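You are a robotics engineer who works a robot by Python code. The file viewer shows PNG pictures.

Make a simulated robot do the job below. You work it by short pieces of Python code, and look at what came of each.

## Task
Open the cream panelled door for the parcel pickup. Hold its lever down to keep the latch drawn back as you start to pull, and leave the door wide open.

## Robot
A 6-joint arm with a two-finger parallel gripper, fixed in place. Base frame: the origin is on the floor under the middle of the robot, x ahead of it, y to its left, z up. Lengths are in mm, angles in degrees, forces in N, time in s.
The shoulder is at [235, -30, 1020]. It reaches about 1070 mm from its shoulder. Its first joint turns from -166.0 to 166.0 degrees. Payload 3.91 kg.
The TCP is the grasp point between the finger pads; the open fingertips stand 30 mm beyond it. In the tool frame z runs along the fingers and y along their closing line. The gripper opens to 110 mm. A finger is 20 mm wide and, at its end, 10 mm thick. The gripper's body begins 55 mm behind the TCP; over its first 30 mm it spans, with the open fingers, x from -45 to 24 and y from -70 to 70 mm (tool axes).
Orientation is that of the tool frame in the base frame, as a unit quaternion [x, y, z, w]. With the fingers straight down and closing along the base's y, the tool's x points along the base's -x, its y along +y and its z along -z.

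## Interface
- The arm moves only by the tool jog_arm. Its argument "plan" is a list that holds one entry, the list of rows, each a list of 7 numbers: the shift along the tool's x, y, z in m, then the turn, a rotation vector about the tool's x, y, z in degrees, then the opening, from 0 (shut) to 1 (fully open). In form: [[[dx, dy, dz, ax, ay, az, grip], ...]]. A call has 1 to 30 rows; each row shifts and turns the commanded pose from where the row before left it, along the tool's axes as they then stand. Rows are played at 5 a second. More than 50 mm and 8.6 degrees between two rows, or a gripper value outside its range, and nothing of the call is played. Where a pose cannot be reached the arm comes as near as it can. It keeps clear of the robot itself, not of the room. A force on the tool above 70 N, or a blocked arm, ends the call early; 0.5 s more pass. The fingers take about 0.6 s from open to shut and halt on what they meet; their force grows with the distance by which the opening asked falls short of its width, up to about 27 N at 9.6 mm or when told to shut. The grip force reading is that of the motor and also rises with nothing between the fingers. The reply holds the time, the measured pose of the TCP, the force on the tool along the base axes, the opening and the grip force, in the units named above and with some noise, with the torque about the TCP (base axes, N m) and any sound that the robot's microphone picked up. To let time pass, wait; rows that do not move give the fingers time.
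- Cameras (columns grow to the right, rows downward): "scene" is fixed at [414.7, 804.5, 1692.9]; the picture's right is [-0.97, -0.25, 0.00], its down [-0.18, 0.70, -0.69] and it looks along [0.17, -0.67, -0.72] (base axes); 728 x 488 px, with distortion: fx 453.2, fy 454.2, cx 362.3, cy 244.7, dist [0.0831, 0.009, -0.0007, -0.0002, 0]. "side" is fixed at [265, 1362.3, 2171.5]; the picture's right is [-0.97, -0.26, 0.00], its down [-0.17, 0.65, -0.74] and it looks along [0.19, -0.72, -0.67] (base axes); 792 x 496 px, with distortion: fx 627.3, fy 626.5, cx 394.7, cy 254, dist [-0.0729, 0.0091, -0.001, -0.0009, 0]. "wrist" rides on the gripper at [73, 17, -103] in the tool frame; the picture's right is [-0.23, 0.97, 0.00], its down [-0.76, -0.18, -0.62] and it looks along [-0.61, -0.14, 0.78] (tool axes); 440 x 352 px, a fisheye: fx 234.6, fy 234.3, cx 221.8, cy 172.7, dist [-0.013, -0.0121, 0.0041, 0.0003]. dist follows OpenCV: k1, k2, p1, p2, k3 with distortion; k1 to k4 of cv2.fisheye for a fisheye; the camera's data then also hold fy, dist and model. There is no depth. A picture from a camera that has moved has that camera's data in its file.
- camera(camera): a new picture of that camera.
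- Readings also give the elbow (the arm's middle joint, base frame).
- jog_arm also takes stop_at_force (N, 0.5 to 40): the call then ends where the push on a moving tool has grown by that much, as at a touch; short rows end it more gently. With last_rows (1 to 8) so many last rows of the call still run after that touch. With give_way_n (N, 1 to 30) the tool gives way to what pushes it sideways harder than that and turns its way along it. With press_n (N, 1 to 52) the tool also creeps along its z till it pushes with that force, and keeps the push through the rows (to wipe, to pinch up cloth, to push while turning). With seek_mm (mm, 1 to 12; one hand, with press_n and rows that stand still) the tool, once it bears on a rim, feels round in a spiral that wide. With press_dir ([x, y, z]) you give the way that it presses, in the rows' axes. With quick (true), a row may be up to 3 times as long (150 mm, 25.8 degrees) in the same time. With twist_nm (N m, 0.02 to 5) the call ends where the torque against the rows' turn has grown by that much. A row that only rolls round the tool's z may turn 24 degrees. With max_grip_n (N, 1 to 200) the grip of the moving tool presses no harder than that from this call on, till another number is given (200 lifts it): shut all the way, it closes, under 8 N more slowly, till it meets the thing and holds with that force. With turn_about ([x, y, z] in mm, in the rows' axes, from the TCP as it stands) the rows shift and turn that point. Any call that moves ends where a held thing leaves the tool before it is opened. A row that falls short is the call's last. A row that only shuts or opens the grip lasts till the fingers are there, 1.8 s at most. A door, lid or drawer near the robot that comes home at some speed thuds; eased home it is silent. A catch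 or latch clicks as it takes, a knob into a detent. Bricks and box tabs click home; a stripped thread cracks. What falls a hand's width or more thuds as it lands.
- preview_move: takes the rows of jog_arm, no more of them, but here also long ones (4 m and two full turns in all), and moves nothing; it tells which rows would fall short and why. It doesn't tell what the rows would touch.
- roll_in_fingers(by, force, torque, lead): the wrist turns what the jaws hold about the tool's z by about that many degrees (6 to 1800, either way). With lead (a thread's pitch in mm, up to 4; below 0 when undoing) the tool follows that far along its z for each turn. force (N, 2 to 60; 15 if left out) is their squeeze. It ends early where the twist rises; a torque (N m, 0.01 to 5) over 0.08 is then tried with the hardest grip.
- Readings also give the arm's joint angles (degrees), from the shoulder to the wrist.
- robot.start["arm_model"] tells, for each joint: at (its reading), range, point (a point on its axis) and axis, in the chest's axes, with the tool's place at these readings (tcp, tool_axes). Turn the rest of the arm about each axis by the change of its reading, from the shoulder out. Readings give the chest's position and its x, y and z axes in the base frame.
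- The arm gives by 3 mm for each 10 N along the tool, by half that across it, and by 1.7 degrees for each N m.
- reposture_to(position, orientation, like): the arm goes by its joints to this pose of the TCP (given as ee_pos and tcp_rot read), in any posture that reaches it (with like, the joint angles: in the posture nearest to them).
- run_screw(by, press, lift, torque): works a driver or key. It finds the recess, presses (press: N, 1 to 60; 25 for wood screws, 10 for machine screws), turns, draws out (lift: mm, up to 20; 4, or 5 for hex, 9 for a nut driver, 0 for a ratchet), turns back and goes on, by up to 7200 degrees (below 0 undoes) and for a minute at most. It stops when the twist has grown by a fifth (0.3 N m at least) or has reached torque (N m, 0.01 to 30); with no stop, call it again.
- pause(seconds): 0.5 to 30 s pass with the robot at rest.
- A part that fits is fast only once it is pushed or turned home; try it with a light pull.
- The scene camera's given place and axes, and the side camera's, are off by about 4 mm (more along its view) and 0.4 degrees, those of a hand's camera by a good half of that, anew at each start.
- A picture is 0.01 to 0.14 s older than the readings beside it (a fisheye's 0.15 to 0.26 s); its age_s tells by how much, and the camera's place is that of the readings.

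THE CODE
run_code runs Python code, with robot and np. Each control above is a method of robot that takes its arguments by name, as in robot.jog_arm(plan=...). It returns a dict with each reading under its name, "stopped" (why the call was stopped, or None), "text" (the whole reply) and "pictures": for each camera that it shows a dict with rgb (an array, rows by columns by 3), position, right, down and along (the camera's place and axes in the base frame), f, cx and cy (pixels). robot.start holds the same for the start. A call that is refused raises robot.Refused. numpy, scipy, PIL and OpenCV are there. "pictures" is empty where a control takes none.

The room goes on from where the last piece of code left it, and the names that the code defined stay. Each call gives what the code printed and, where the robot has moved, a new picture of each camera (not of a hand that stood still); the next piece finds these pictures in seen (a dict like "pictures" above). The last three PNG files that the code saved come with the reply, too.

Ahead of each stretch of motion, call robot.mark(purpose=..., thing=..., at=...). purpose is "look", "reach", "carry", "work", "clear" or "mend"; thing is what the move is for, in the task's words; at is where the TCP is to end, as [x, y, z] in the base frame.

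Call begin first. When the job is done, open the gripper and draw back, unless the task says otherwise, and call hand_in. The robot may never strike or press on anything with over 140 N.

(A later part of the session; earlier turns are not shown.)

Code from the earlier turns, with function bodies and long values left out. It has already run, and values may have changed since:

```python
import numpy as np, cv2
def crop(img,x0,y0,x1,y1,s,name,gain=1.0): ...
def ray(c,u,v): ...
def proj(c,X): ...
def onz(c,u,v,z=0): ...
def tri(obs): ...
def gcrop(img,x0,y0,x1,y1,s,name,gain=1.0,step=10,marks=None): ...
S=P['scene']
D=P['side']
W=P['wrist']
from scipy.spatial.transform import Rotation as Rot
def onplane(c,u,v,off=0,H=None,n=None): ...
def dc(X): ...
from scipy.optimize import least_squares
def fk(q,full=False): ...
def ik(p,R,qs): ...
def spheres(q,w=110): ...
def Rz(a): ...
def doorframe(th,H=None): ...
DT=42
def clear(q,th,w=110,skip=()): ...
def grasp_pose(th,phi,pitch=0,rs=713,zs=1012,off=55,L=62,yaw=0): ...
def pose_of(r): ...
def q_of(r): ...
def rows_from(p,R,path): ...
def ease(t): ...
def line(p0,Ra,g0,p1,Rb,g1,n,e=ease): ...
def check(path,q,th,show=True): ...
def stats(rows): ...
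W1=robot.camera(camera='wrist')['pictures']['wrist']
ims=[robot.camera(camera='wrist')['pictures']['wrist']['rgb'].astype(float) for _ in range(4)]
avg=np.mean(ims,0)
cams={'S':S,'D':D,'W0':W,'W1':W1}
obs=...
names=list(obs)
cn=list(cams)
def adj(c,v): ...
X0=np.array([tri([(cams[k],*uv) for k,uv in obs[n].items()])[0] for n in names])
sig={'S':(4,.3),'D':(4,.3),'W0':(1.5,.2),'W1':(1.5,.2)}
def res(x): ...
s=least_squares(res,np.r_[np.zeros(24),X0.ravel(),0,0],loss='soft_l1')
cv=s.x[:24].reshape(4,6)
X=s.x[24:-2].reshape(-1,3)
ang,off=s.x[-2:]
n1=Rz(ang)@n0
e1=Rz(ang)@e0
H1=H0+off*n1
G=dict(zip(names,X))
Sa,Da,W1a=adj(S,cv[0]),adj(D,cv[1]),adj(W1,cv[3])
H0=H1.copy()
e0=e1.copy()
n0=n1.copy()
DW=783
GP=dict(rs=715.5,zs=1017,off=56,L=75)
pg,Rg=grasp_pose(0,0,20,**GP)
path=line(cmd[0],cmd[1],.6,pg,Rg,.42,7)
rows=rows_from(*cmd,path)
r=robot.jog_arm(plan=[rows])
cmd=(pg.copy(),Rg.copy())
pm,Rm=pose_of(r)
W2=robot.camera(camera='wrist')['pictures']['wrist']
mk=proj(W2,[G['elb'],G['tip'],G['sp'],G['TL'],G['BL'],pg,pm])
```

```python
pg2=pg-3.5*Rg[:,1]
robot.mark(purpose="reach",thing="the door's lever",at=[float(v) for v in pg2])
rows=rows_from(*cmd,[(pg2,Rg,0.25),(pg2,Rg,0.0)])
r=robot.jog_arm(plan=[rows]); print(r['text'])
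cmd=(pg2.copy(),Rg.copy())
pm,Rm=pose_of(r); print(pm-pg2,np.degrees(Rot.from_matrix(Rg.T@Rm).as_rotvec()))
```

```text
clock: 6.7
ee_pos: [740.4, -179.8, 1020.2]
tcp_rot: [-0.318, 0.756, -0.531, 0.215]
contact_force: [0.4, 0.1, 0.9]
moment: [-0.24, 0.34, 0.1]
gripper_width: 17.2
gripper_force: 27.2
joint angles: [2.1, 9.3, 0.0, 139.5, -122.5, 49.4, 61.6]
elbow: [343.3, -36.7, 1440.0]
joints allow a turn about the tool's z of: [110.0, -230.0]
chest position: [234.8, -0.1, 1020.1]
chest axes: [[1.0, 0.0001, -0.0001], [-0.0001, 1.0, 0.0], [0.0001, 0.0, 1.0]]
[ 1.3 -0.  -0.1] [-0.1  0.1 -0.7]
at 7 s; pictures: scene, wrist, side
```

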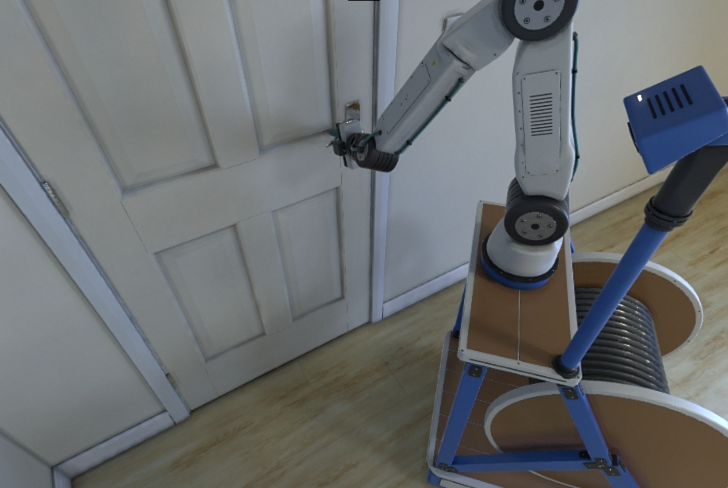

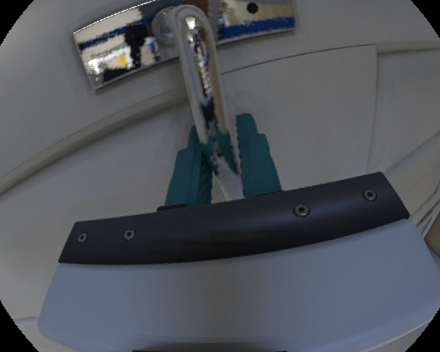

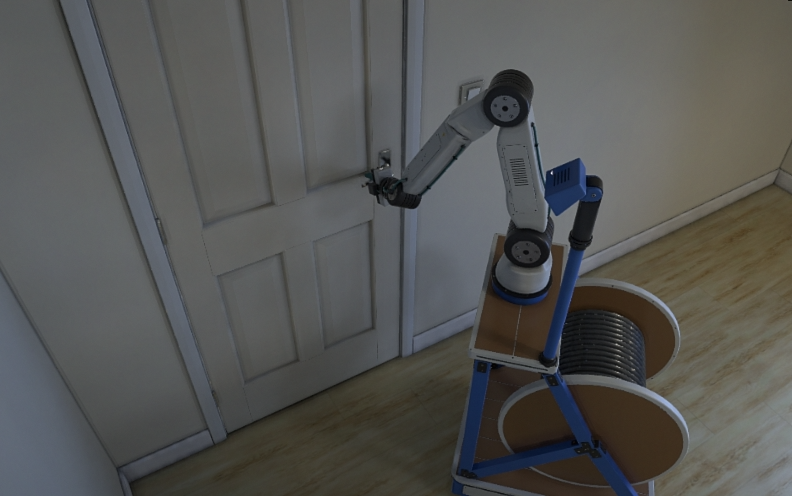

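```python
SP=H0+715.5*e0+np.array([0,0,1017.]); HH=H0-2*e0+5*n0
def held(th,phi,p=pg2,R=Rg):
    # lever turned down by phi, door opened by th
    A=Rot.from_rotvec(n0*np.radians(phi)).as_matrix()
    if (A@(-e0))[2]>0: A=A.T
    if phi<0: A=A.T
    p1=SP+A@(p-SP); R1=A@R; B=Rz(-th)
    return HH+B@(p1-HH),B@R1
def report(r,th,phi):
    pm,Rm=pose_of(r); F=np.array(r['contact_force']);M=np.array(r['moment'])
    B=Rz(-th); e=B@e0;n=B@n0; sp=HH+B@(SP-HH)
    d=pm-sp; 
    print('F e,n,z',np.array([F@e,F@n,F[2]]),'torque about spindle',round(float((np.cross(d/1000,F)+M)@n),2),'lever angle by place',round(float(np.degrees(np.arctan2(-d[2],-d@e))+np.degrees(np.arctan2(pg2[2]-SP[2],75))),1),'F tool',Rm.T@F,'M tool',np.round(Rm.T@M,2).tolist())
    pc,Rc=held(th,phi); print('err',pm-pc,np.degrees(Rot.from_matrix(Rc.T@Rm).as_rotvec()))
phis=[2,6,10,14,18,22,26,29]
path=[(*held(0,f),0.) for f in phis]
check(path,q_of(r),0)
rows=rows_from(*cmd,path);stats(rows)
robot.mark(purpose="work",thing="the door's lever",at=[float(v) for v in path[-1][0]])
r=robot.jog_arm(plan=[rows],stop_at_force=30); print(r['text'])
report(r,0,29)
```

```text
0 [ 739.1 -179.7 1017.7] [   1.8   10.   139.4 -121.9   50.3   60.5] 0.0 {'sh': 435, 'wall': 132, 'el': 345, 'wr': 192, 'up': 370, 'fore': 208, 'flange': 141, 'body': 73, 'cam': 139, 'fing': 23}
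1 [ 739.  -179.8 1012.4] [   1.3   11.1  139.  -120.4   51.6   56.4] 0.0 {'sh': 435, 'wall': 131, 'el': 339, 'wr': 191, 'up': 366, 'fore': 208, 'flange': 141, 'body': 73, 'cam': 139, 'fing': 23}
2 [ 738.7 -180.2 1007.2] [   0.8   12.2  138.7 -119.    53.    52.5] 0.0 {'sh': 434, 'wall': 130, 'el': 333, 'wr': 191, 'up': 361, 'fore': 207, 'flange': 141, 'body': 73, 'cam': 139, 'fing': 23}
3 [ 738.1 -180.8 1002. ] [   0.4   13.3  138.4 -117.8   54.5   48.8] 0.0 {'sh': 434, 'wall': 128, 'el': 328, 'wr': 190, 'up': 356, 'fore': 207, 'flange': 141, 'body': 73, 'cam': 139, 'fing': 23}
4 [ 737.2 -181.7  997. ] [  -0.    14.4  138.2 -116.7   56.    45.2] 0.0 {'sh': 434, 'wall': 126, 'el': 322, 'wr': 190, 'up': 351, 'fore': 206, 'flange': 141, 'body': 73, 'cam': 139, 'fing': 23}
5 [ 736.1 -182.8  992. ] [  -0.3   15.5  138.  -115.8   57.5   41.7] 0.0 {'sh': 434, 'wall': 124, 'el': 317, 'wr': 190, 'up': 347, 'fore': 206, 'flange': 141, 'body': 73, 'cam': 139, 'fing': 23}
6 [ 734.7 -184.1  987.1] [  -0.6   16.7  137.8 -115.1   59.1   38.3] 0.0 {'sh': 434, 'wall': 121, 'el': 311, 'wr': 190, 'up': 342, 'fore': 205, 'flange': 141, 'body': 73, 'cam': 139, 'fing': 23}
7 [ 733.5 -185.3  983.5] [  -0.8   17.5  137.7 -114.6   60.3   35.9] 0.0 {'sh': 434, 'wall': 119, 'el': 307, 'wr': 189, 'up': 339, 'fore': 205, 'flange': 141, 'body': 73, 'cam': 139, 'fing': 23}
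n 8 max step 5.23995553625044 max turn 4.000000000000002
clock: 8.8
ee_pos: [733.8, -184.8, 986.7]
tcp_rot: [-0.44, 0.675, -0.592, 0.02]
contact_force: [-2.3, 0.0, 11.5]
moment: [-0.21, 0.39, 0.1]
gripper_width: 16.4
gripper_force: 27.0
joint angles: [-0.7, 17.0, 0.0, 137.6, -114.3, 60.1, 34.6]
elbow: [399.9, -29.0, 1419.9]
joints allow a turn about the tool's z of: [130.0, -200.0]
chest position: [234.5, 0.0, 1020.2]
chest axes: [[1.0, 0.0001, 0.0002], [-0.0001, 1.0, -0.0001], [-0.0002, 0.0001, 1.0]]
F e,n,z [ 1.6  1.6 11.5] torque about spindle -0.31 lever angle by place 26.6 F tool [ 7.1 -8.1 -4.7] M tool [-0.06, 0.0, -0.45]
err [0.3 0.5 3.2] [ 0.1 -0.1 -0.7]
at 9 s; pictures: scene, wrist, side
```

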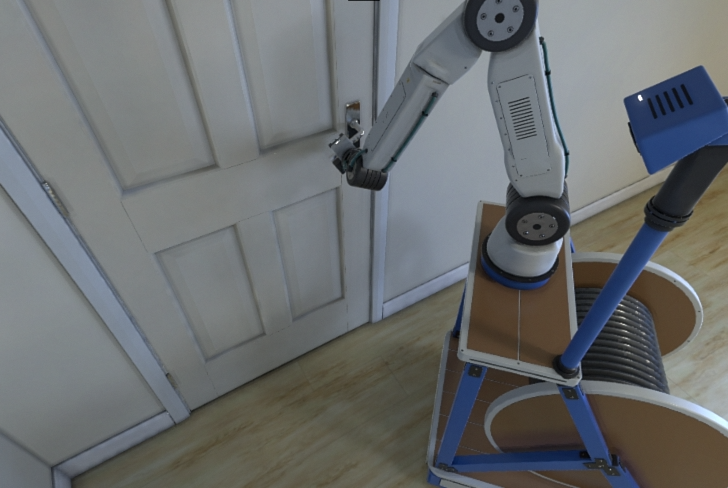

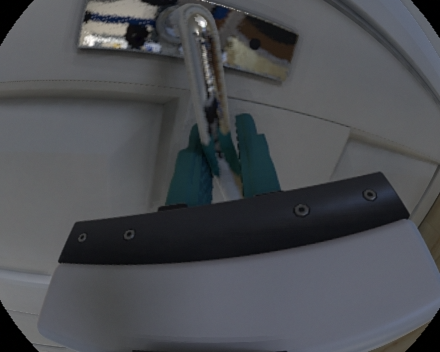

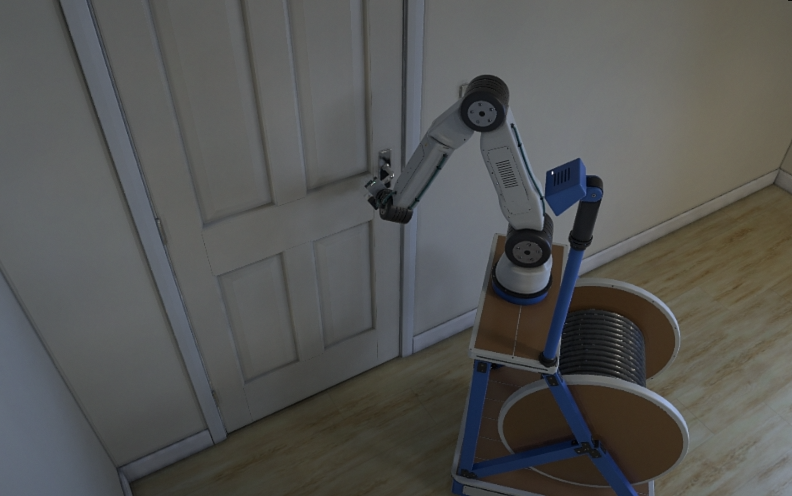

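```python
cmd=held(0,29)
phis=list(np.arange(31.5,57,2.5))
path=[(*held(0,f),0.) for f in phis]
check(path[-1:],q_of(r),0)
rows=rows_from(*cmd,path);stats(rows)
robot.mark(purpose="work",thing="the door's lever",at=[float(v) for v in held(0,45)[0]])
r=robot.jog_arm(plan=[rows],stop_at_force=9); print(r['text'])
pm,Rm=pose_of(r)
phi_m=np.degrees(np.linalg.norm(Rot.from_matrix(Rg.T@Rm).as_rotvec())); print(phi_m)
report(r,0,phi_m)
```

```text
0 [ 717.2 -201.6  956.3] [  -0.9   25.   137.5 -113.    71.7   15.5] 0.0 {'sh': 434, 'wall': 92, 'el': 273, 'wr': 188, 'up': 308, 'fore': 201, 'flange': 141, 'body': 73, 'cam': 139, 'fing': 23}
n 11 max step 3.275377538648705 max turn 2.500000000000015
clock: 10.8
ee_pos: [727.9, -189.7, 974.7]
tcp_rot: [-0.49, 0.62, -0.608, -0.078]
contact_force: [0.7, 0.1, 9.2]
moment: [-0.06, 0.17, 0.11]
gripper_width: 15.9
gripper_force: 27.1
joint angles: [-1.5, 20.6, 0.0, 137.2, -112.4, 65.7, 23.1]
elbow: [423.3, -26.5, 1407.7]
joints allow a turn about the tool's z of: [140.0, -190.0]
chest position: [234.6, 0.0, 1020.1]
chest axes: [[1.0, -0.0001, 0.0001], [0.0001, 1.0, -0.0001], [-0.0001, 0.0001, 1.0]]
stopped in row 7: the force on the tool changed by as much as was asked; the commanded pose now lies on the row's line, as far along as the tool got
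43.820566412161234
F e,n,z [-0.6 -0.4  9.2] torque about spindle -0.41 lever angle by place 37.7 F tool [ 6.  -6.7 -2. ] M tool [0.02, -0.07, -0.2]
err [2.  3.2 7.3] [ 0.1 -0.2 -0.1]
at 11 s; pictures: scene, wrist, side
```

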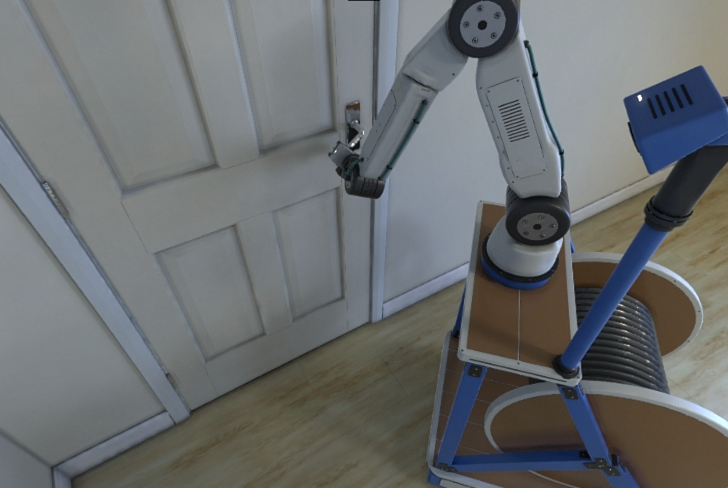

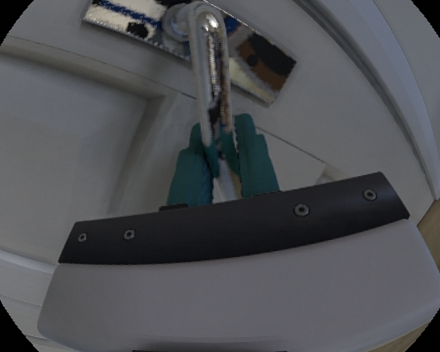

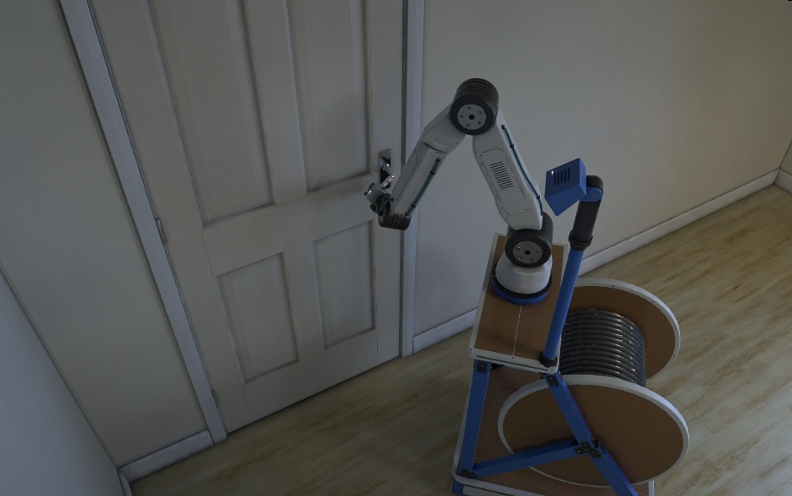

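```python
F=np.array(r['contact_force'])
pc=pm-0.15*F; Rc=Rm.copy()
path=[(*held(t,f,pc,Rc),0.) for t,f in [(0,1.5),(0.3,1.5),(0.7,1.5),(1.1,1.5),(1.5,1.5),(1.9,1.5),(2.3,1.5),(2.7,1.5),(3.1,1.5),(3.5,1.5)]]
rows=rows_from(pc,Rc,path);stats(rows)
robot.mark(purpose="work",thing="the cream panelled door, by its lever held down",at=[float(v) for v in path[-1][0]])
r=robot.jog_arm(plan=[rows],stop_at_force=25); print(r['text'])
pm,Rm=pose_of(r); print(pm-path[-1][0],np.degrees(Rot.from_matrix(path[-1][1].T@Rm).as_rotvec()))
report(r,3.5,45)
```

```text
n 10 max step 4.611923888846431 max turn 1.5000000000000027
clock: 13.1
ee_pos: [702.2, -161.1, 972.2]
tcp_rot: [-0.475, 0.628, -0.607, -0.111]
contact_force: [-7.2, -3.9, 12.2]
moment: [0.06, 0.12, -0.02]
gripper_width: 15.9
gripper_force: 27.1
joint angles: [-7.2, 20.4, 0.0, 138.7, -103.4, 70.1, 21.6]
elbow: [422.8, -6.9, 1410.1]
joints allow a turn about the tool's z of: [150.0, -190.0]
chest position: [234.3, -0.1, 1020.2]
chest axes: [[1.0, 0.0, 0.0004], [0.0, 1.0, 0.0], [-0.0004, 0.0, 1.0]]
[ 0.5 -2.   0.4] [-0.1  0.4 -0.2]
F e,n,z [ 8.   1.8 12.2] torque about spindle -0.3 lever angle by place 40.3 F tool [14.3 -2.  -2.7] M tool [-0.1, -0.05, -0.07]
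err [2.5 1.  5.9] [-0.1  0.3 -0.6]
at 13 s; pictures: scene, wrist, side
```

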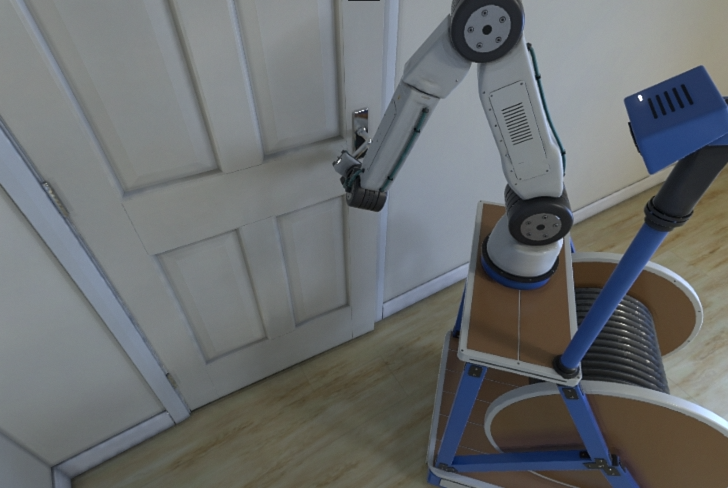

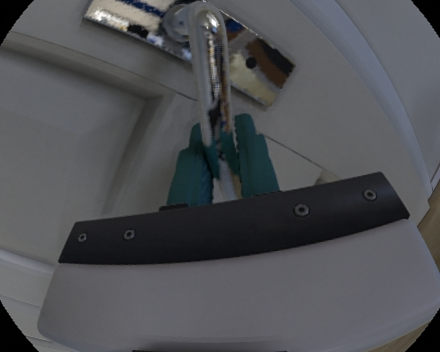

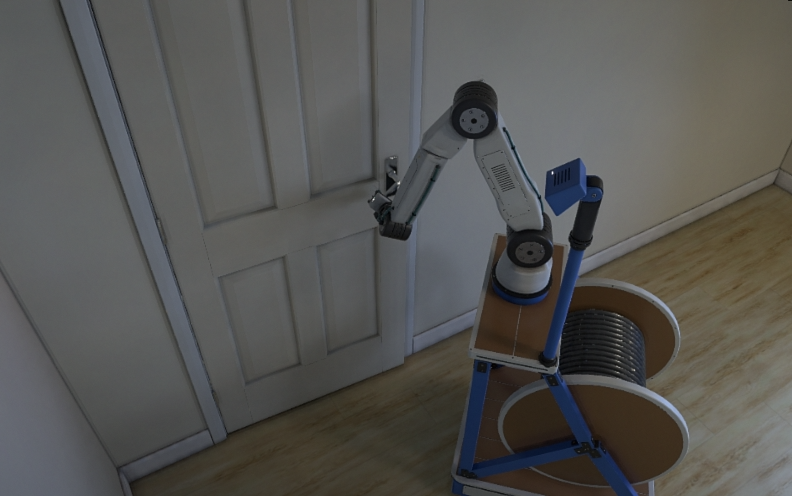

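```python
from scipy.interpolate import CubicSpline, PchipInterpolator
from scipy.spatial.transform import RotationSpline
cmd=(path[-1][0].copy(),path[-1][1].copy())
# the commanded pose as an offset from the ideal one
B=Rz(-3.5); p_un=HH+B.T@(cmd[0]-HH); R_un=B.T@cmd[1]
ph0=45.3; pi_,Ri_=held(0,ph0); dp=p_un-pi_; dR=Rot.from_matrix(Ri_.T@R_un).as_rotvec(); print(dp,np.degrees(dR))
TH1=27.5; N=20
pull=[];ths=[]
for k in range(1,N+1):
    t=ease(k/N); th=3.5+(TH1-3.5)*t
    u=1-ease(np.clip((k-4)/(N-5),0,1))
    p,R=held(0,ph0*u); w=min(1,u*1.3); p=p+dp*w+np.array([0,0,-1.0])*(1-w); R=R@Rot.from_rotvec(dR*w).as_matrix()
    B=Rz(-th); pull.append((HH+B@(p-HH),B@R,0.)); ths.append(th)
qe=check(pull,q_of(r),ths)
rows=rows_from(*cmd,pull);stats(rows); print(robot.preview_move(plan=[rows])['text'])
def push_pose(th,gap=0,rc=735,zc=1200,pitch=30,yaw=30):
    B=Rz(-th); e=B@e0;n=B@n0; Hf=HH+B@(H0-HH)
    h=n*np.cos(np.radians(yaw))-e*np.sin(np.radians(yaw))
    z=h*np.cos(np.radians(pitch))+np.array([0,0,-1.])*np.sin(np.radians(pitch))
    x=e*np.cos(np.radians(yaw))+n*np.sin(np.radians(yaw))
    R=np.c_[x,np.cross(z,x),z]
    tipc=Hf+rc*e-(DT+gap)*n+np.array([0,0,zc])
    corners=np.array([[a,b,30] for a in(-10,10) for b in(-10,10)])@R.T
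    p=tipc-30*z; p=p-n*((corners@n).max()-30*z@n)
    return p,R
q=np.array([30,-10,130,60,80,0.])
for th,yaw,pit in [(27.5,30,30),(35,25,30),(45,20,30),(55,12,30),(65,5,30),(75,0,30),(85,0,30),(90,0,30),(95,0,30)]:
    p,R=push_pose(th,0,pitch=pit,yaw=yaw); q,e=ik(p,R,q); print(th,p,q,round(e,1),clear(q,th,0))
```

```text
[2.  3.3 5.8] [ 0.1 -0.2 -0.1]
0 [ 700.5 -157.5  971.8] [  -7.6   20.3  139.  -103.3   70.1   22.1] 0.0 {'sh': 383, 'wall': 125, 'el': 259, 'wr': 190, 'up': 292, 'fore': 202, 'flange': 142, 'body': 75, 'cam': 139, 'fing': 24}
1 [ 697.1 -152.9  971.8] [  -8.4   20.2  139.1 -102.    70.6   22.1] 0.0 {'sh': 376, 'wall': 128, 'el': 255, 'wr': 190, 'up': 288, 'fore': 201, 'flange': 142, 'body': 75, 'cam': 139, 'fing': 24}
2 [ 691.8 -145.5  971.8] [  -9.8   20.1  139.4 -100.    71.3   22. ] 0.0 {'sh': 365, 'wall': 134, 'el': 248, 'wr': 190, 'up': 281, 'fore': 201, 'flange': 142, 'body': 75, 'cam': 139, 'fing': 24}
3 [ 684.9 -135.7  971.8] [-11.6  20.  139.6 -97.3  72.3  22. ] 0.0 {'sh': 352, 'wall': 142, 'el': 238, 'wr': 190, 'up': 272, 'fore': 200, 'flange': 142, 'body': 75, 'cam': 139, 'fing': 24}
4 [ 677.2 -123.4  972.3] [-13.7  19.8 139.7 -94.1  73.3  22.3] 0.0 {'sh': 335, 'wall': 153, 'el': 228, 'wr': 190, 'up': 261, 'fore': 199, 'flange': 142, 'body': 75, 'cam': 139, 'fing': 24}
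5 [ 669.5 -108.7  973.9] [-16.3  19.3 139.7 -90.5  74.2  23.4] 0.0 {'sh': 317, 'wall': 167, 'el': 216, 'wr': 190, 'up': 249, 'fore': 199, 'flange': 142, 'body': 75, 'cam': 139, 'fing': 24}
6 [661.8 -91.9 976.5] [-19.   18.7 139.6 -86.6  75.   25.1] 0.0 {'sh': 297, 'wall': 183, 'el': 204, 'wr': 190, 'up': 236, 'fore': 198, 'flange': 142, 'body': 75, 'cam': 140, 'fing': 24}
7 [654.5 -73.7 979.9] [-21.9  18.  139.2 -82.7  75.9  27.3] 0.0 {'sh': 276, 'wall': 202, 'el': 190, 'wr': 190, 'up': 222, 'fore': 197, 'flange': 142, 'body': 75, 'cam': 140, 'fing': 24}
8 [647.4 -54.6 983.8] [-24.9  17.3 138.7 -78.8  76.8  30.1] 0.0 {'sh': 256, 'wall': 221, 'el': 176, 'wr': 190, 'up': 207, 'fore': 195, 'flange': 142, 'body': 75, 'cam': 140, 'fing': 24}
9 [640.4 -35.3 987.8] [-27.8  16.7 138.  -75.1  77.8  33.4] 0.0 {'sh': 237, 'wall': 240, 'el': 161, 'wr': 190, 'up': 192, 'fore': 194, 'flange': 142, 'body': 75, 'cam': 140, 'fing': 24}
10 [633.9 -15.9 992.2] [-30.6  16.2 137.1 -71.7  78.9  37.1] 0.0 {'sh': 218, 'wall': 260, 'el': 145, 'wr': 191, 'up': 176, 'fore': 186, 'flange': 142, 'body': 75, 'cam': 139, 'fing': 24}
11 [627.9   3.  996.9] [-33.3  15.8 136.2 -68.6  80.1  40.9] 0.0 {'sh': 202, 'wall': 279, 'el': 130, 'wr': 191, 'up': 161, 'fore': 175, 'flange': 142, 'body': 74, 'cam': 139, 'fing': 24}
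12 [ 622.2   21.1 1001.7] [-35.8  15.5 135.2 -65.9  81.4  44.8] 0.0 {'sh': 188, 'wall': 297, 'el': 115, 'wr': 191, 'up': 146, 'fore': 164, 'flange': 142, 'body': 74, 'cam': 139, 'fing': 24}
13 [ 617.1   38.1 1006.2] [-38.   15.3 134.1 -63.5  82.7  48.6] 0.0 {'sh': 177, 'wall': 315, 'el': 102, 'wr': 191, 'up': 133, 'fore': 153, 'flange': 142, 'body': 74, 'cam': 139, 'fing': 23}
14 [ 612.5   53.4 1010.4] [-40.1  15.3 133.  -61.5  83.9  52.2] 0.0 {'sh': 169, 'wall': 331, 'el': 90, 'wr': 191, 'up': 121, 'fore': 143, 'flange': 141, 'body': 74, 'cam': 139, 'fing': 23}
15 [ 608.6   66.9 1014. ] [-41.8  15.4 132.  -59.9  85.1  55.3] 0.0 {'sh': 163, 'wall': 344, 'el': 80, 'wr': 192, 'up': 111, 'fore': 134, 'flange': 141, 'body': 74, 'cam': 139, 'fing': 23}
16 [ 605.4   78.  1016.8] [-43.1  15.5 131.1 -58.6  86.2  57.7] 0.0 {'sh': 159, 'wall': 356, 'el': 72, 'wr': 192, 'up': 103, 'fore': 126, 'flange': 141, 'body': 74, 'cam': 139, 'fing': 23}
17 [ 603.    86.5 1018.6] [-44.1  15.8 130.4 -57.6  87.   59.4] 0.0 {'sh': 157, 'wall': 364, 'el': 66, 'wr': 192, 'up': 97, 'fore': 121, 'flange': 141, 'body': 74, 'cam': 139, 'fing': 23}
18 [ 601.7   91.9 1019.3] [-44.7  16.1 129.8 -56.9  87.6  60. ] 0.0 {'sh': 156, 'wall': 370, 'el': 62, 'wr': 192, 'up': 93, 'fore': 118, 'flange': 141, 'body': 74, 'cam': 139, 'fing': 23}
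19 [ 601.2   93.8 1019.3] [-44.9  16.2 129.6 -56.6  87.8  60. ] 0.0 {'sh': 155, 'wall': 372, 'el': 60, 'wr': 192, 'up': 92, 'fore': 117, 'flange': 141, 'body': 74, 'cam': 139, 'fing': 23}
n 20 max step 20.931971907421797 max turn 4.867560993900565
every row is in reach
27.5 [ 537.2  -61.1 1215. ] [ 37.8 -16.1 128.7  52.4  98.5 -32.4] 0.0 {'sh': 153, 'wall': 109, 'el': 226, 'wr': 136, 'up': 187, 'fore': 97, 'flange': 94, 'body': 36, 'cam': 78, 'fing': 3}
35 [ 506.    31.6 1215. ] [ 26.  -28.7 137.5  58.2  89.6 -21.7] 0.0 {'sh': 149, 'wall': 206, 'el': 295, 'wr': 138, 'up': 194, 'fore': 125, 'flange': 98, 'body': 37, 'cam': 81, 'fing': 3}
45 [ 483.2  160.1 1215. ] [ -7.1 -39.  142.9  63.1  59.7   1. ] 0.0 {'sh': 212, 'wall': 325, 'el': 435, 'wr': 139, 'up': 265, 'fore': 160, 'flange': 101, 'body': 39, 'cam': 85, 'fing': 2}
55 [ 484.3  290.4 1215. ] [-40.4 -30.3 138.5  59.5  27.6  19. ] 0.0 {'sh': 334, 'wall': 389, 'el': 519, 'wr': 143, 'up': 374, 'fore': 185, 'flange': 106, 'body': 40, 'cam': 90, 'fing': 2}
65 [ 507.8  418.5 1215. ] [-55.5 -13.9 126.9  48.4  11.   37.4] 0.0 {'sh': 470, 'wall': 386, 'el': 540, 'wr': 148, 'up': 488, 'fore': 193, 'flange': 108, 'body': 39, 'cam': 95, 'fing': 2}
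75 [ 552.3  540.5 1215. ] [-61.3   3.  110.   -9.4   7.1 100. ] 0.0 {'sh': 607, 'wall': 390, 'el': 551, 'wr': 156, 'up': 556, 'fore': 195, 'flange': 108, 'body': 39, 'cam': 99, 'fing': 1}
85 [ 615.   653.5 1215. ] [-64.1  20.1  87.7 -44.   17.8 139.8] 0.0 {'sh': 716, 'wall': 390, 'el': 542, 'wr': 151, 'up': 566, 'fore': 196, 'flange': 109, 'body': 40, 'cam': 100, 'fing': 2}
90 [ 653.5  705.4 1215. ] [-64.3  29.6  73.3 -43.4  24.8 140.6] 0.0 {'sh': 761, 'wall': 390, 'el': 535, 'wr': 151, 'up': 566, 'fore': 196, 'flange': 110, 'body': 40, 'cam': 100, 'fing': 3}
95 [ 696.3  753.8 1215. ] [-64.1  40.9  54.6 -40.1  33.4 137.7] 0.0 {'sh': 801, 'wall': 390, 'el': 523, 'wr': 152, 'up': 562, 'fore': 196, 'flange': 110, 'body': 40, 'cam': 101, 'fing': 3}
at 13 s; pictures: scene, wrist, side
```

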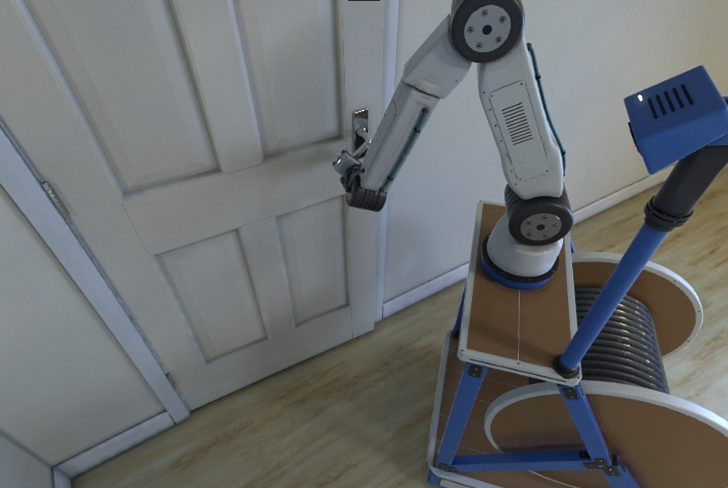

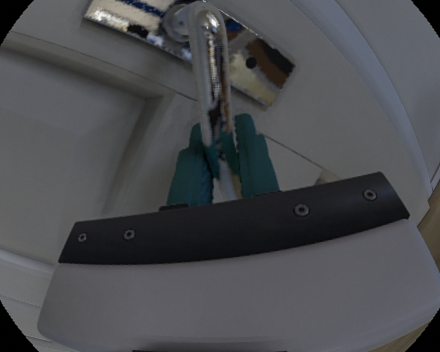

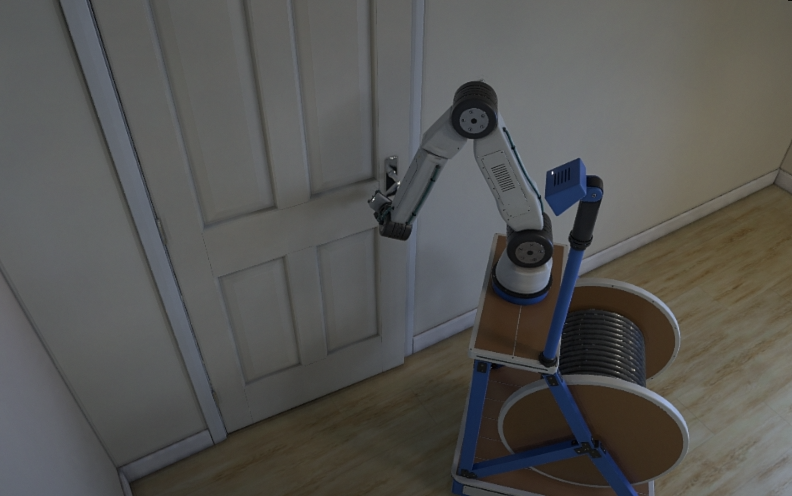

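```python
robot.mark(purpose="work",thing="the cream panelled door, by its lever",at=[float(v) for v in pull[-1][0]])
r=robot.jog_arm(plan=[rows]); print(r['text'])
cmd=(pull[-1][0].copy(),pull[-1][1].copy())
report(r,TH1,0)
```

```text
clock: 17.4
ee_pos: [601.8, 94.2, 1018.1]
tcp_rot: [-0.131, 0.807, -0.571, 0.078]
contact_force: [-8.4, -2.6, 9.1]
moment: [-0.25, 0.58, 0.02]
gripper_width: 18.1
gripper_force: 27.0
joint angles: [-44.8, 16.6, 0.0, 129.3, -56.5, 88.1, 58.8]
elbow: [357.3, 85.2, 1418.8]
joints allow a turn about the tool's z of: [110.0, -230.0]
chest position: [234.4, -0.1, 1020.2]
chest axes: [[1.0, 0.0, 0.0003], [0.0, 1.0, 0.0], [-0.0003, 0.0, 1.0]]
F e,n,z [8.8 0.  9.1] torque about spindle -0.07 lever angle by place 1.7 F tool [ 9.  -8.4 -3. ] M tool [0.06, 0.19, -0.6]
err [ 0.6  0.4 -2.2] [ 0.4  0.4 -1.3]
at 17 s; pictures: scene, wrist, side
```

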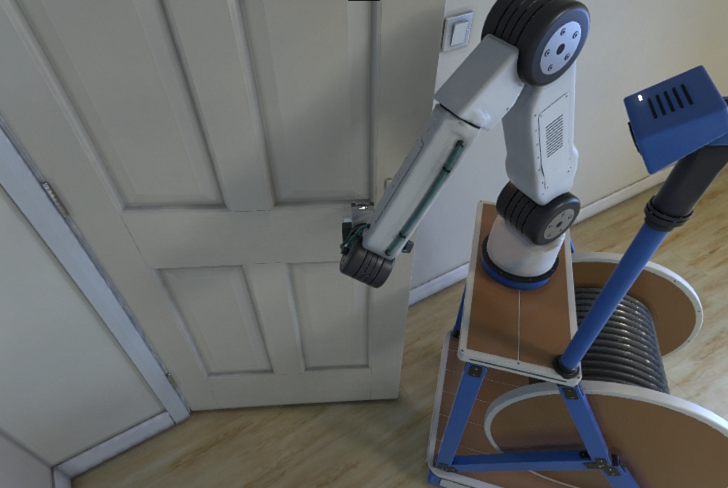

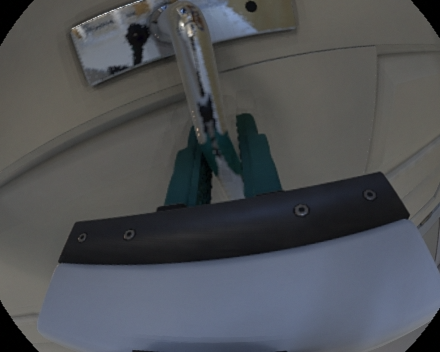

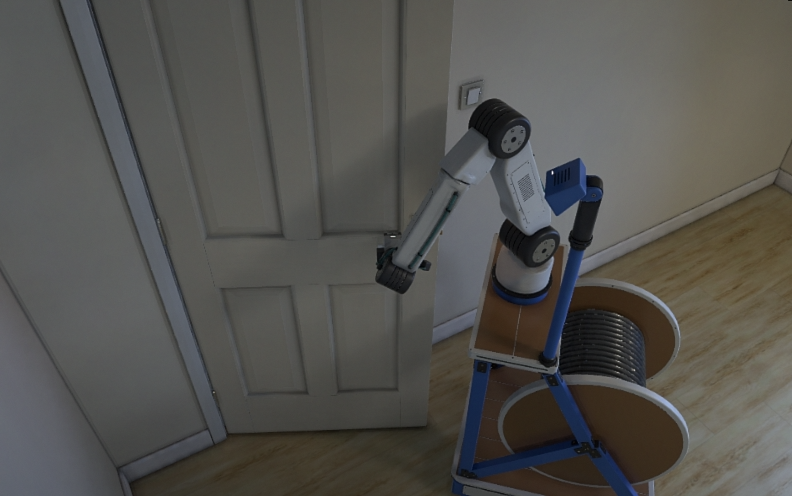

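```python
S2=seen['scene'];D2=seen['side']
print('door foot',onz(Sa,398,398,5),onz(Da,427.5,426.5,5), 'model',HH+Rz(-TH1)@(H0+783*e0-HH))
for nm,a,b in [('base',(567,365),(548,358)),('collar',(667,215),(581,239)),('h1',(623.5,98),(546,171)),('h2',(650,174),(556,215)),('h3',(701,65.5),(579,158)),('h4',(637,143),(544.5,196)),('h5',(727,107),(585.5,190))]:
    print(nm,tri([(Sa,*a),(Da,*b)]))
print('pivot',[onplane(Da,593,195,0,np.array([0,y,0.]),np.array([0,1.,0])) for y in(220,250)])
def doorpts(th):
    B=Rz(-th); return np.array([HH+B@(H0+a*e0-b*n0-HH)+[0,0,z] for a in(0,783) for b in(0,) for z in np.linspace(5,1600,20)])
gcrop(S2['rgb'],0,0,728,488,2,'c1.png',1.4,50,proj(Sa,doorpts(TH1)))
```

```text
door foot [479.7  -3.9   5. ] [475.2   1.7   5. ] model [481.7  -1.2   0. ]
base (array([124.7, 229.3, 830. ]), [np.float64(0.7437302977090238), np.float64(0.7437302977089948)])
collar (array([ 123.3,  227.9, 1251.7]), [np.float64(1.9710482879990545), np.float64(1.9710482879992837)])
h1 (array([ 227.7,  184.1, 1390. ]), [np.float64(0.3761719059821444), np.float64(0.37617190598231964)])
h2 (array([ 192.5,  280.7, 1348. ]), [np.float64(1.094079482118799), np.float64(1.0940794821186954)])
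h3 (array([ 165.5,  183.9, 1435.4]), [np.float64(0.1778642187685645), np.float64(0.1778642187686683)])
h4 (array([ 222.9,  279.3, 1388.3]), [np.float64(3.171935683125708), np.float64(3.171935683125546)])
h5 (array([ 148. ,  262.7, 1419.8]), [np.float64(7.70820458326857), np.float64(7.708204583268725)])
pivot [array([ 122.1,  220. , 1372.1]), array([ 125.8,  250. , 1393. ])]
at 17 s; pictures: c1.png
```

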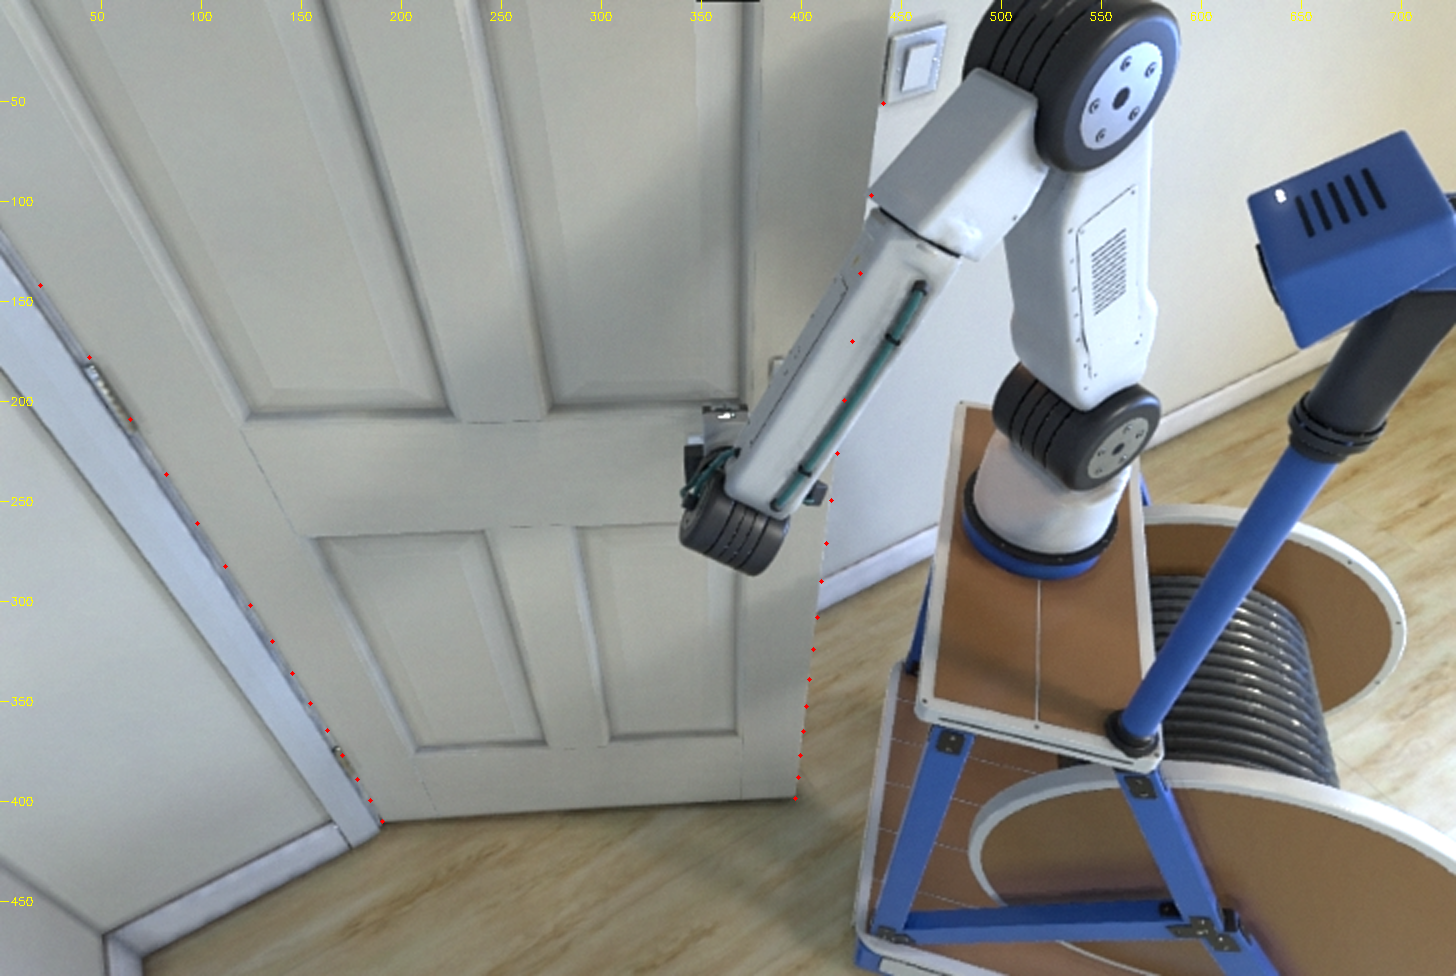

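```python
def dframe(th):
    B=Rz(-th); return HH+B@(H0-HH),B@e0,B@n0
def boxd(v,lo,hi): return np.linalg.norm(np.maximum(np.maximum(lo-v,v-hi),0),axis=-1)
def clear2(q,th,w):
    sp=spheres(q,w); C=np.array([s[1] for s in sp]);rad=np.array([s[2] for s in sp]);nm=np.array([s[0] for s in sp])
    Hf,e,n=dframe(th); V=np.c_[(C-Hf)@e,(C-Hf)@n,C[:,2]]
    door=boxd(V,np.array([0,-DT,0]),np.array([DW,0,2100]))-rad
    lev=np.minimum(boxd(V,np.array([598,0,1005]),np.array([727,66,1029])),boxd(V,np.array([598,-DT-66,1005]),np.array([727,-DT,1029])))-rad
    V0=np.c_[(C-H0)@e0,(C-H0)@n0,C[:,2]]
    wall=boxd(V0,np.array([DW,-200,0]),np.array([3000,20,2500]))-rad
    mast=np.minimum(boxd(C,np.array([135,182,1340]),np.array([228,282,1435])),boxd(C,np.array([90,195,800]),np.array([158,262,1410])))-rad
    hand=np.isin(nm,['fing','body','cam','flange']); arm=np.isin(nm,['sh','up'])
    dd=np.linalg.norm(C[hand][:,None]-C[arm][None],axis=2)-rad[hand][:,None]-rad[arm][None]
    return dict(door=door.min(),doorpart=nm[door.argmin()],nonfing=door[nm!='fing'].min(),lev=lev.min(),wall=wall.min(),mast=mast.min(),self=dd.min())
def fmt(d): return {k:(int(v) if not isinstance(v,str) else str(v)) for k,v in d.items()}
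def dpose(th,rr,nn,zz,roll,yaw=0,lean=0):
    # roll: 0 = fingers down, + = pointing toward -n (room side grasp), - = toward +n
    Hf,e,n=dframe(th); dn=np.array([0,0,-1.])
    z=dn*np.cos(np.radians(roll))-n*np.sin(np.radians(roll))
    R=np.c_[e,np.cross(z,e),z]
    R=Rz(yaw)@Rot.from_rotvec(n*np.radians(lean)).as_matrix()@R
    return Hf+rr*e+nn*n+np.array([0,0,zz]),R
Hf,e,n=dframe(TH1); print((cmd[0]-Hf)@e,(cmd[0]-Hf)@n)
PP=dict(rc=735,zc=1260,pitch=33)
pE,RE=push_pose(TH1,30,yaw=30,**PP); print('end',(pE-Hf)@e,(pE-Hf)@n,pE[2],RE[:,2])
q=q_of(r)
for a in [(640,115,1040,68,0,0),(700,150,1095,52,0,0),(800,120,1170,28,0,0),(865,45,1225,8,-5,0),(880,-30,1250,-10,-12,0),(845,-100,1268,-32,-20,0),(790,-115,1280,-48,-27,0)]:
    p,R=dpose(TH1,*a); q,er=ik(p,R,q); print(a,p,R[:,2].round(2).tolist(),q,round(er,1),fmt(clear2(q,TH1,30)))
q,er=ik(pE,RE,q);print(q,er,fmt(clear2(q,TH1,0)))
for th,yaw in [(27.5,30),(35,22),(45,10),(55,0),(65,-10),(75,-18),(85,-24),(92,-28)]:
    p,R=push_pose(th,0,yaw=yaw,**PP); q,er=ik(p,R,q); print(th,p,q,round(er,1),fmt(clear2(q,th,0)))
```

```text
640.4999999999997 54.80292949836015
end 747.5800585191812 -103.50601291956829 1276.339171050451 [ 0.2  0.8 -0.5]
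(640, 115, 1040, 68, 0, 0) [ 583.7  151.4 1040. ] [0.28, -0.88, -0.37] [-51.2  16.2 124.2 -50.5  92.3  57.9] 0.0 {'door': 75, 'doorpart': 'el', 'nonfing': 75, 'lev': 20, 'wall': 389, 'mast': 38, 'self': 214}
(700, 150, 1095, 52, 0, 0) [ 515.9  166.8 1095. ] [0.24, -0.75, -0.62] [-56.4   1.7 125.6 -37.8  91.2  51.8] 0.0 {'door': 110, 'doorpart': 'fing', 'nonfing': 122, 'lev': 78, 'wall': 389, 'mast': 68, 'self': 201}
(800, 120, 1170, 28, 0, 0) [ 429.5  108.2 1170. ] [0.14, -0.45, -0.88] [-54.2 -24.6 130.4 -22.1  91.7  39.6] 0.0 {'door': 79, 'doorpart': 'body', 'nonfing': 79, 'lev': 137, 'wall': 374, 'mast': 74, 'self': 172}
(865, 45, 1225, 8, -5, 0) [ 390.    17.2 1225. ] [0.03, -0.14, -0.99] [-26.8 -42.6 129.7  -7.8  94.9  13.8] 0.0 {'door': 41, 'doorpart': 'wr', 'nonfing': 41, 'lev': 209, 'wall': 352, 'mast': 130, 'self': 154}
(880, -30, 1250, -10, -12, 0) [ 398.1  -58.8 1250. ] [-0.02, 0.17, -0.98] [ 21.  -40.3 125.5   9.1  99.1 -25.4] 0.0 {'door': 40, 'doorpart': 'wr', 'nonfing': 40, 'lev': 203, 'wall': 271, 'mast': 61, 'self': 170}
(845, -100, 1268, -32, -20, 0) [ 452.5 -115.1 1268. ] [0.02, 0.53, -0.85] [ 42.3 -25.  118.6  25.2 106.5 -36.8] 0.0 {'door': 47, 'doorpart': 'body', 'nonfing': 47, 'lev': 196, 'wall': 157, 'mast': 23, 'self': 192}
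(790, -115, 1280, -48, -27, 0) [ 509.4 -113.  1280. ] [0.12, 0.73, -0.67] [ 43.1 -17.5 116.4  40.5 107.6 -30.2] 0.0 {'door': 36, 'doorpart': 'fing', 'nonfing': 64, 'lev': 196, 'wall': 102, 'mast': 59, 'self': 198}
[ 39.6 -15.1 118.3  50.4 104.3 -26.5] 1.8168570171825817e-12 {'door': 33, 'doorpart': 'fing', 'nonfing': 62, 'lev': 197, 'wall': 88, 'mast': 73, 'self': 200}
27.5 [ 537.5  -60.7 1276.3] [ 36.8 -18.5 121.1  51.6 102.6 -24.2] 0.0 {'door': 3, 'doorpart': 'fing', 'nonfing': 32, 'lev': 197, 'wall': 115, 'mast': 59, 'self': 195}
35 [ 507.5   32.1 1276.3] [ 24.1 -28.9 128.2  55.4  94.8 -14.4] 0.0 {'door': 3, 'doorpart': 'fing', 'nonfing': 34, 'lev': 202, 'wall': 201, 'mast': 53, 'self': 190}
45 [ 487.7  160.8 1276.3] [ -5.5 -34.3 131.2  57.6  73.2   2.6] 0.0 {'door': 1, 'doorpart': 'fing', 'nonfing': 35, 'lev': 218, 'wall': 300, 'mast': 130, 'self': 227}
55 [ 489.9  291.2 1276.3] [-34.  -27.1 127.1  54.2  48.   17.9] 0.0 {'door': 0, 'doorpart': 'fing', 'nonfing': 32, 'lev': 219, 'wall': 389, 'mast': 124, 'self': 292}
65 [ 513.9  416.1 1276.3] [-48.  -12.8 116.4  50.7  34.9  26.2] 0.0 {'door': 1, 'doorpart': 'fing', 'nonfing': 32, 'lev': 219, 'wall': 389, 'mast': 92, 'self': 341}
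75 [ 558.4  535.6 1276.3] [-54.1   2.9 100.5  43.9  29.2  36.4] 0.0 {'door': 2, 'doorpart': 'fing', 'nonfing': 30, 'lev': 218, 'wall': 389, 'mast': 75, 'self': 370}
85 [ 622.1  646.1 1276.3] [-56.4  19.5  79.2  31.2  29.3  52.4] 0.0 {'door': 3, 'doorpart': 'fing', 'nonfing': 27, 'lev': 218, 'wall': 389, 'mast': 23, 'self': 385}
92 [ 677.6  716.1 1276.3] [-56.5  33.1  58.4  21.8  34.3  63.7] 0.0 {'door': 3, 'doorpart': 'fing', 'nonfing': 25, 'lev': 217, 'wall': 389, 'mast': 60, 'self': 394}
at 17 s; pictures: none, as the robot has not moved
```

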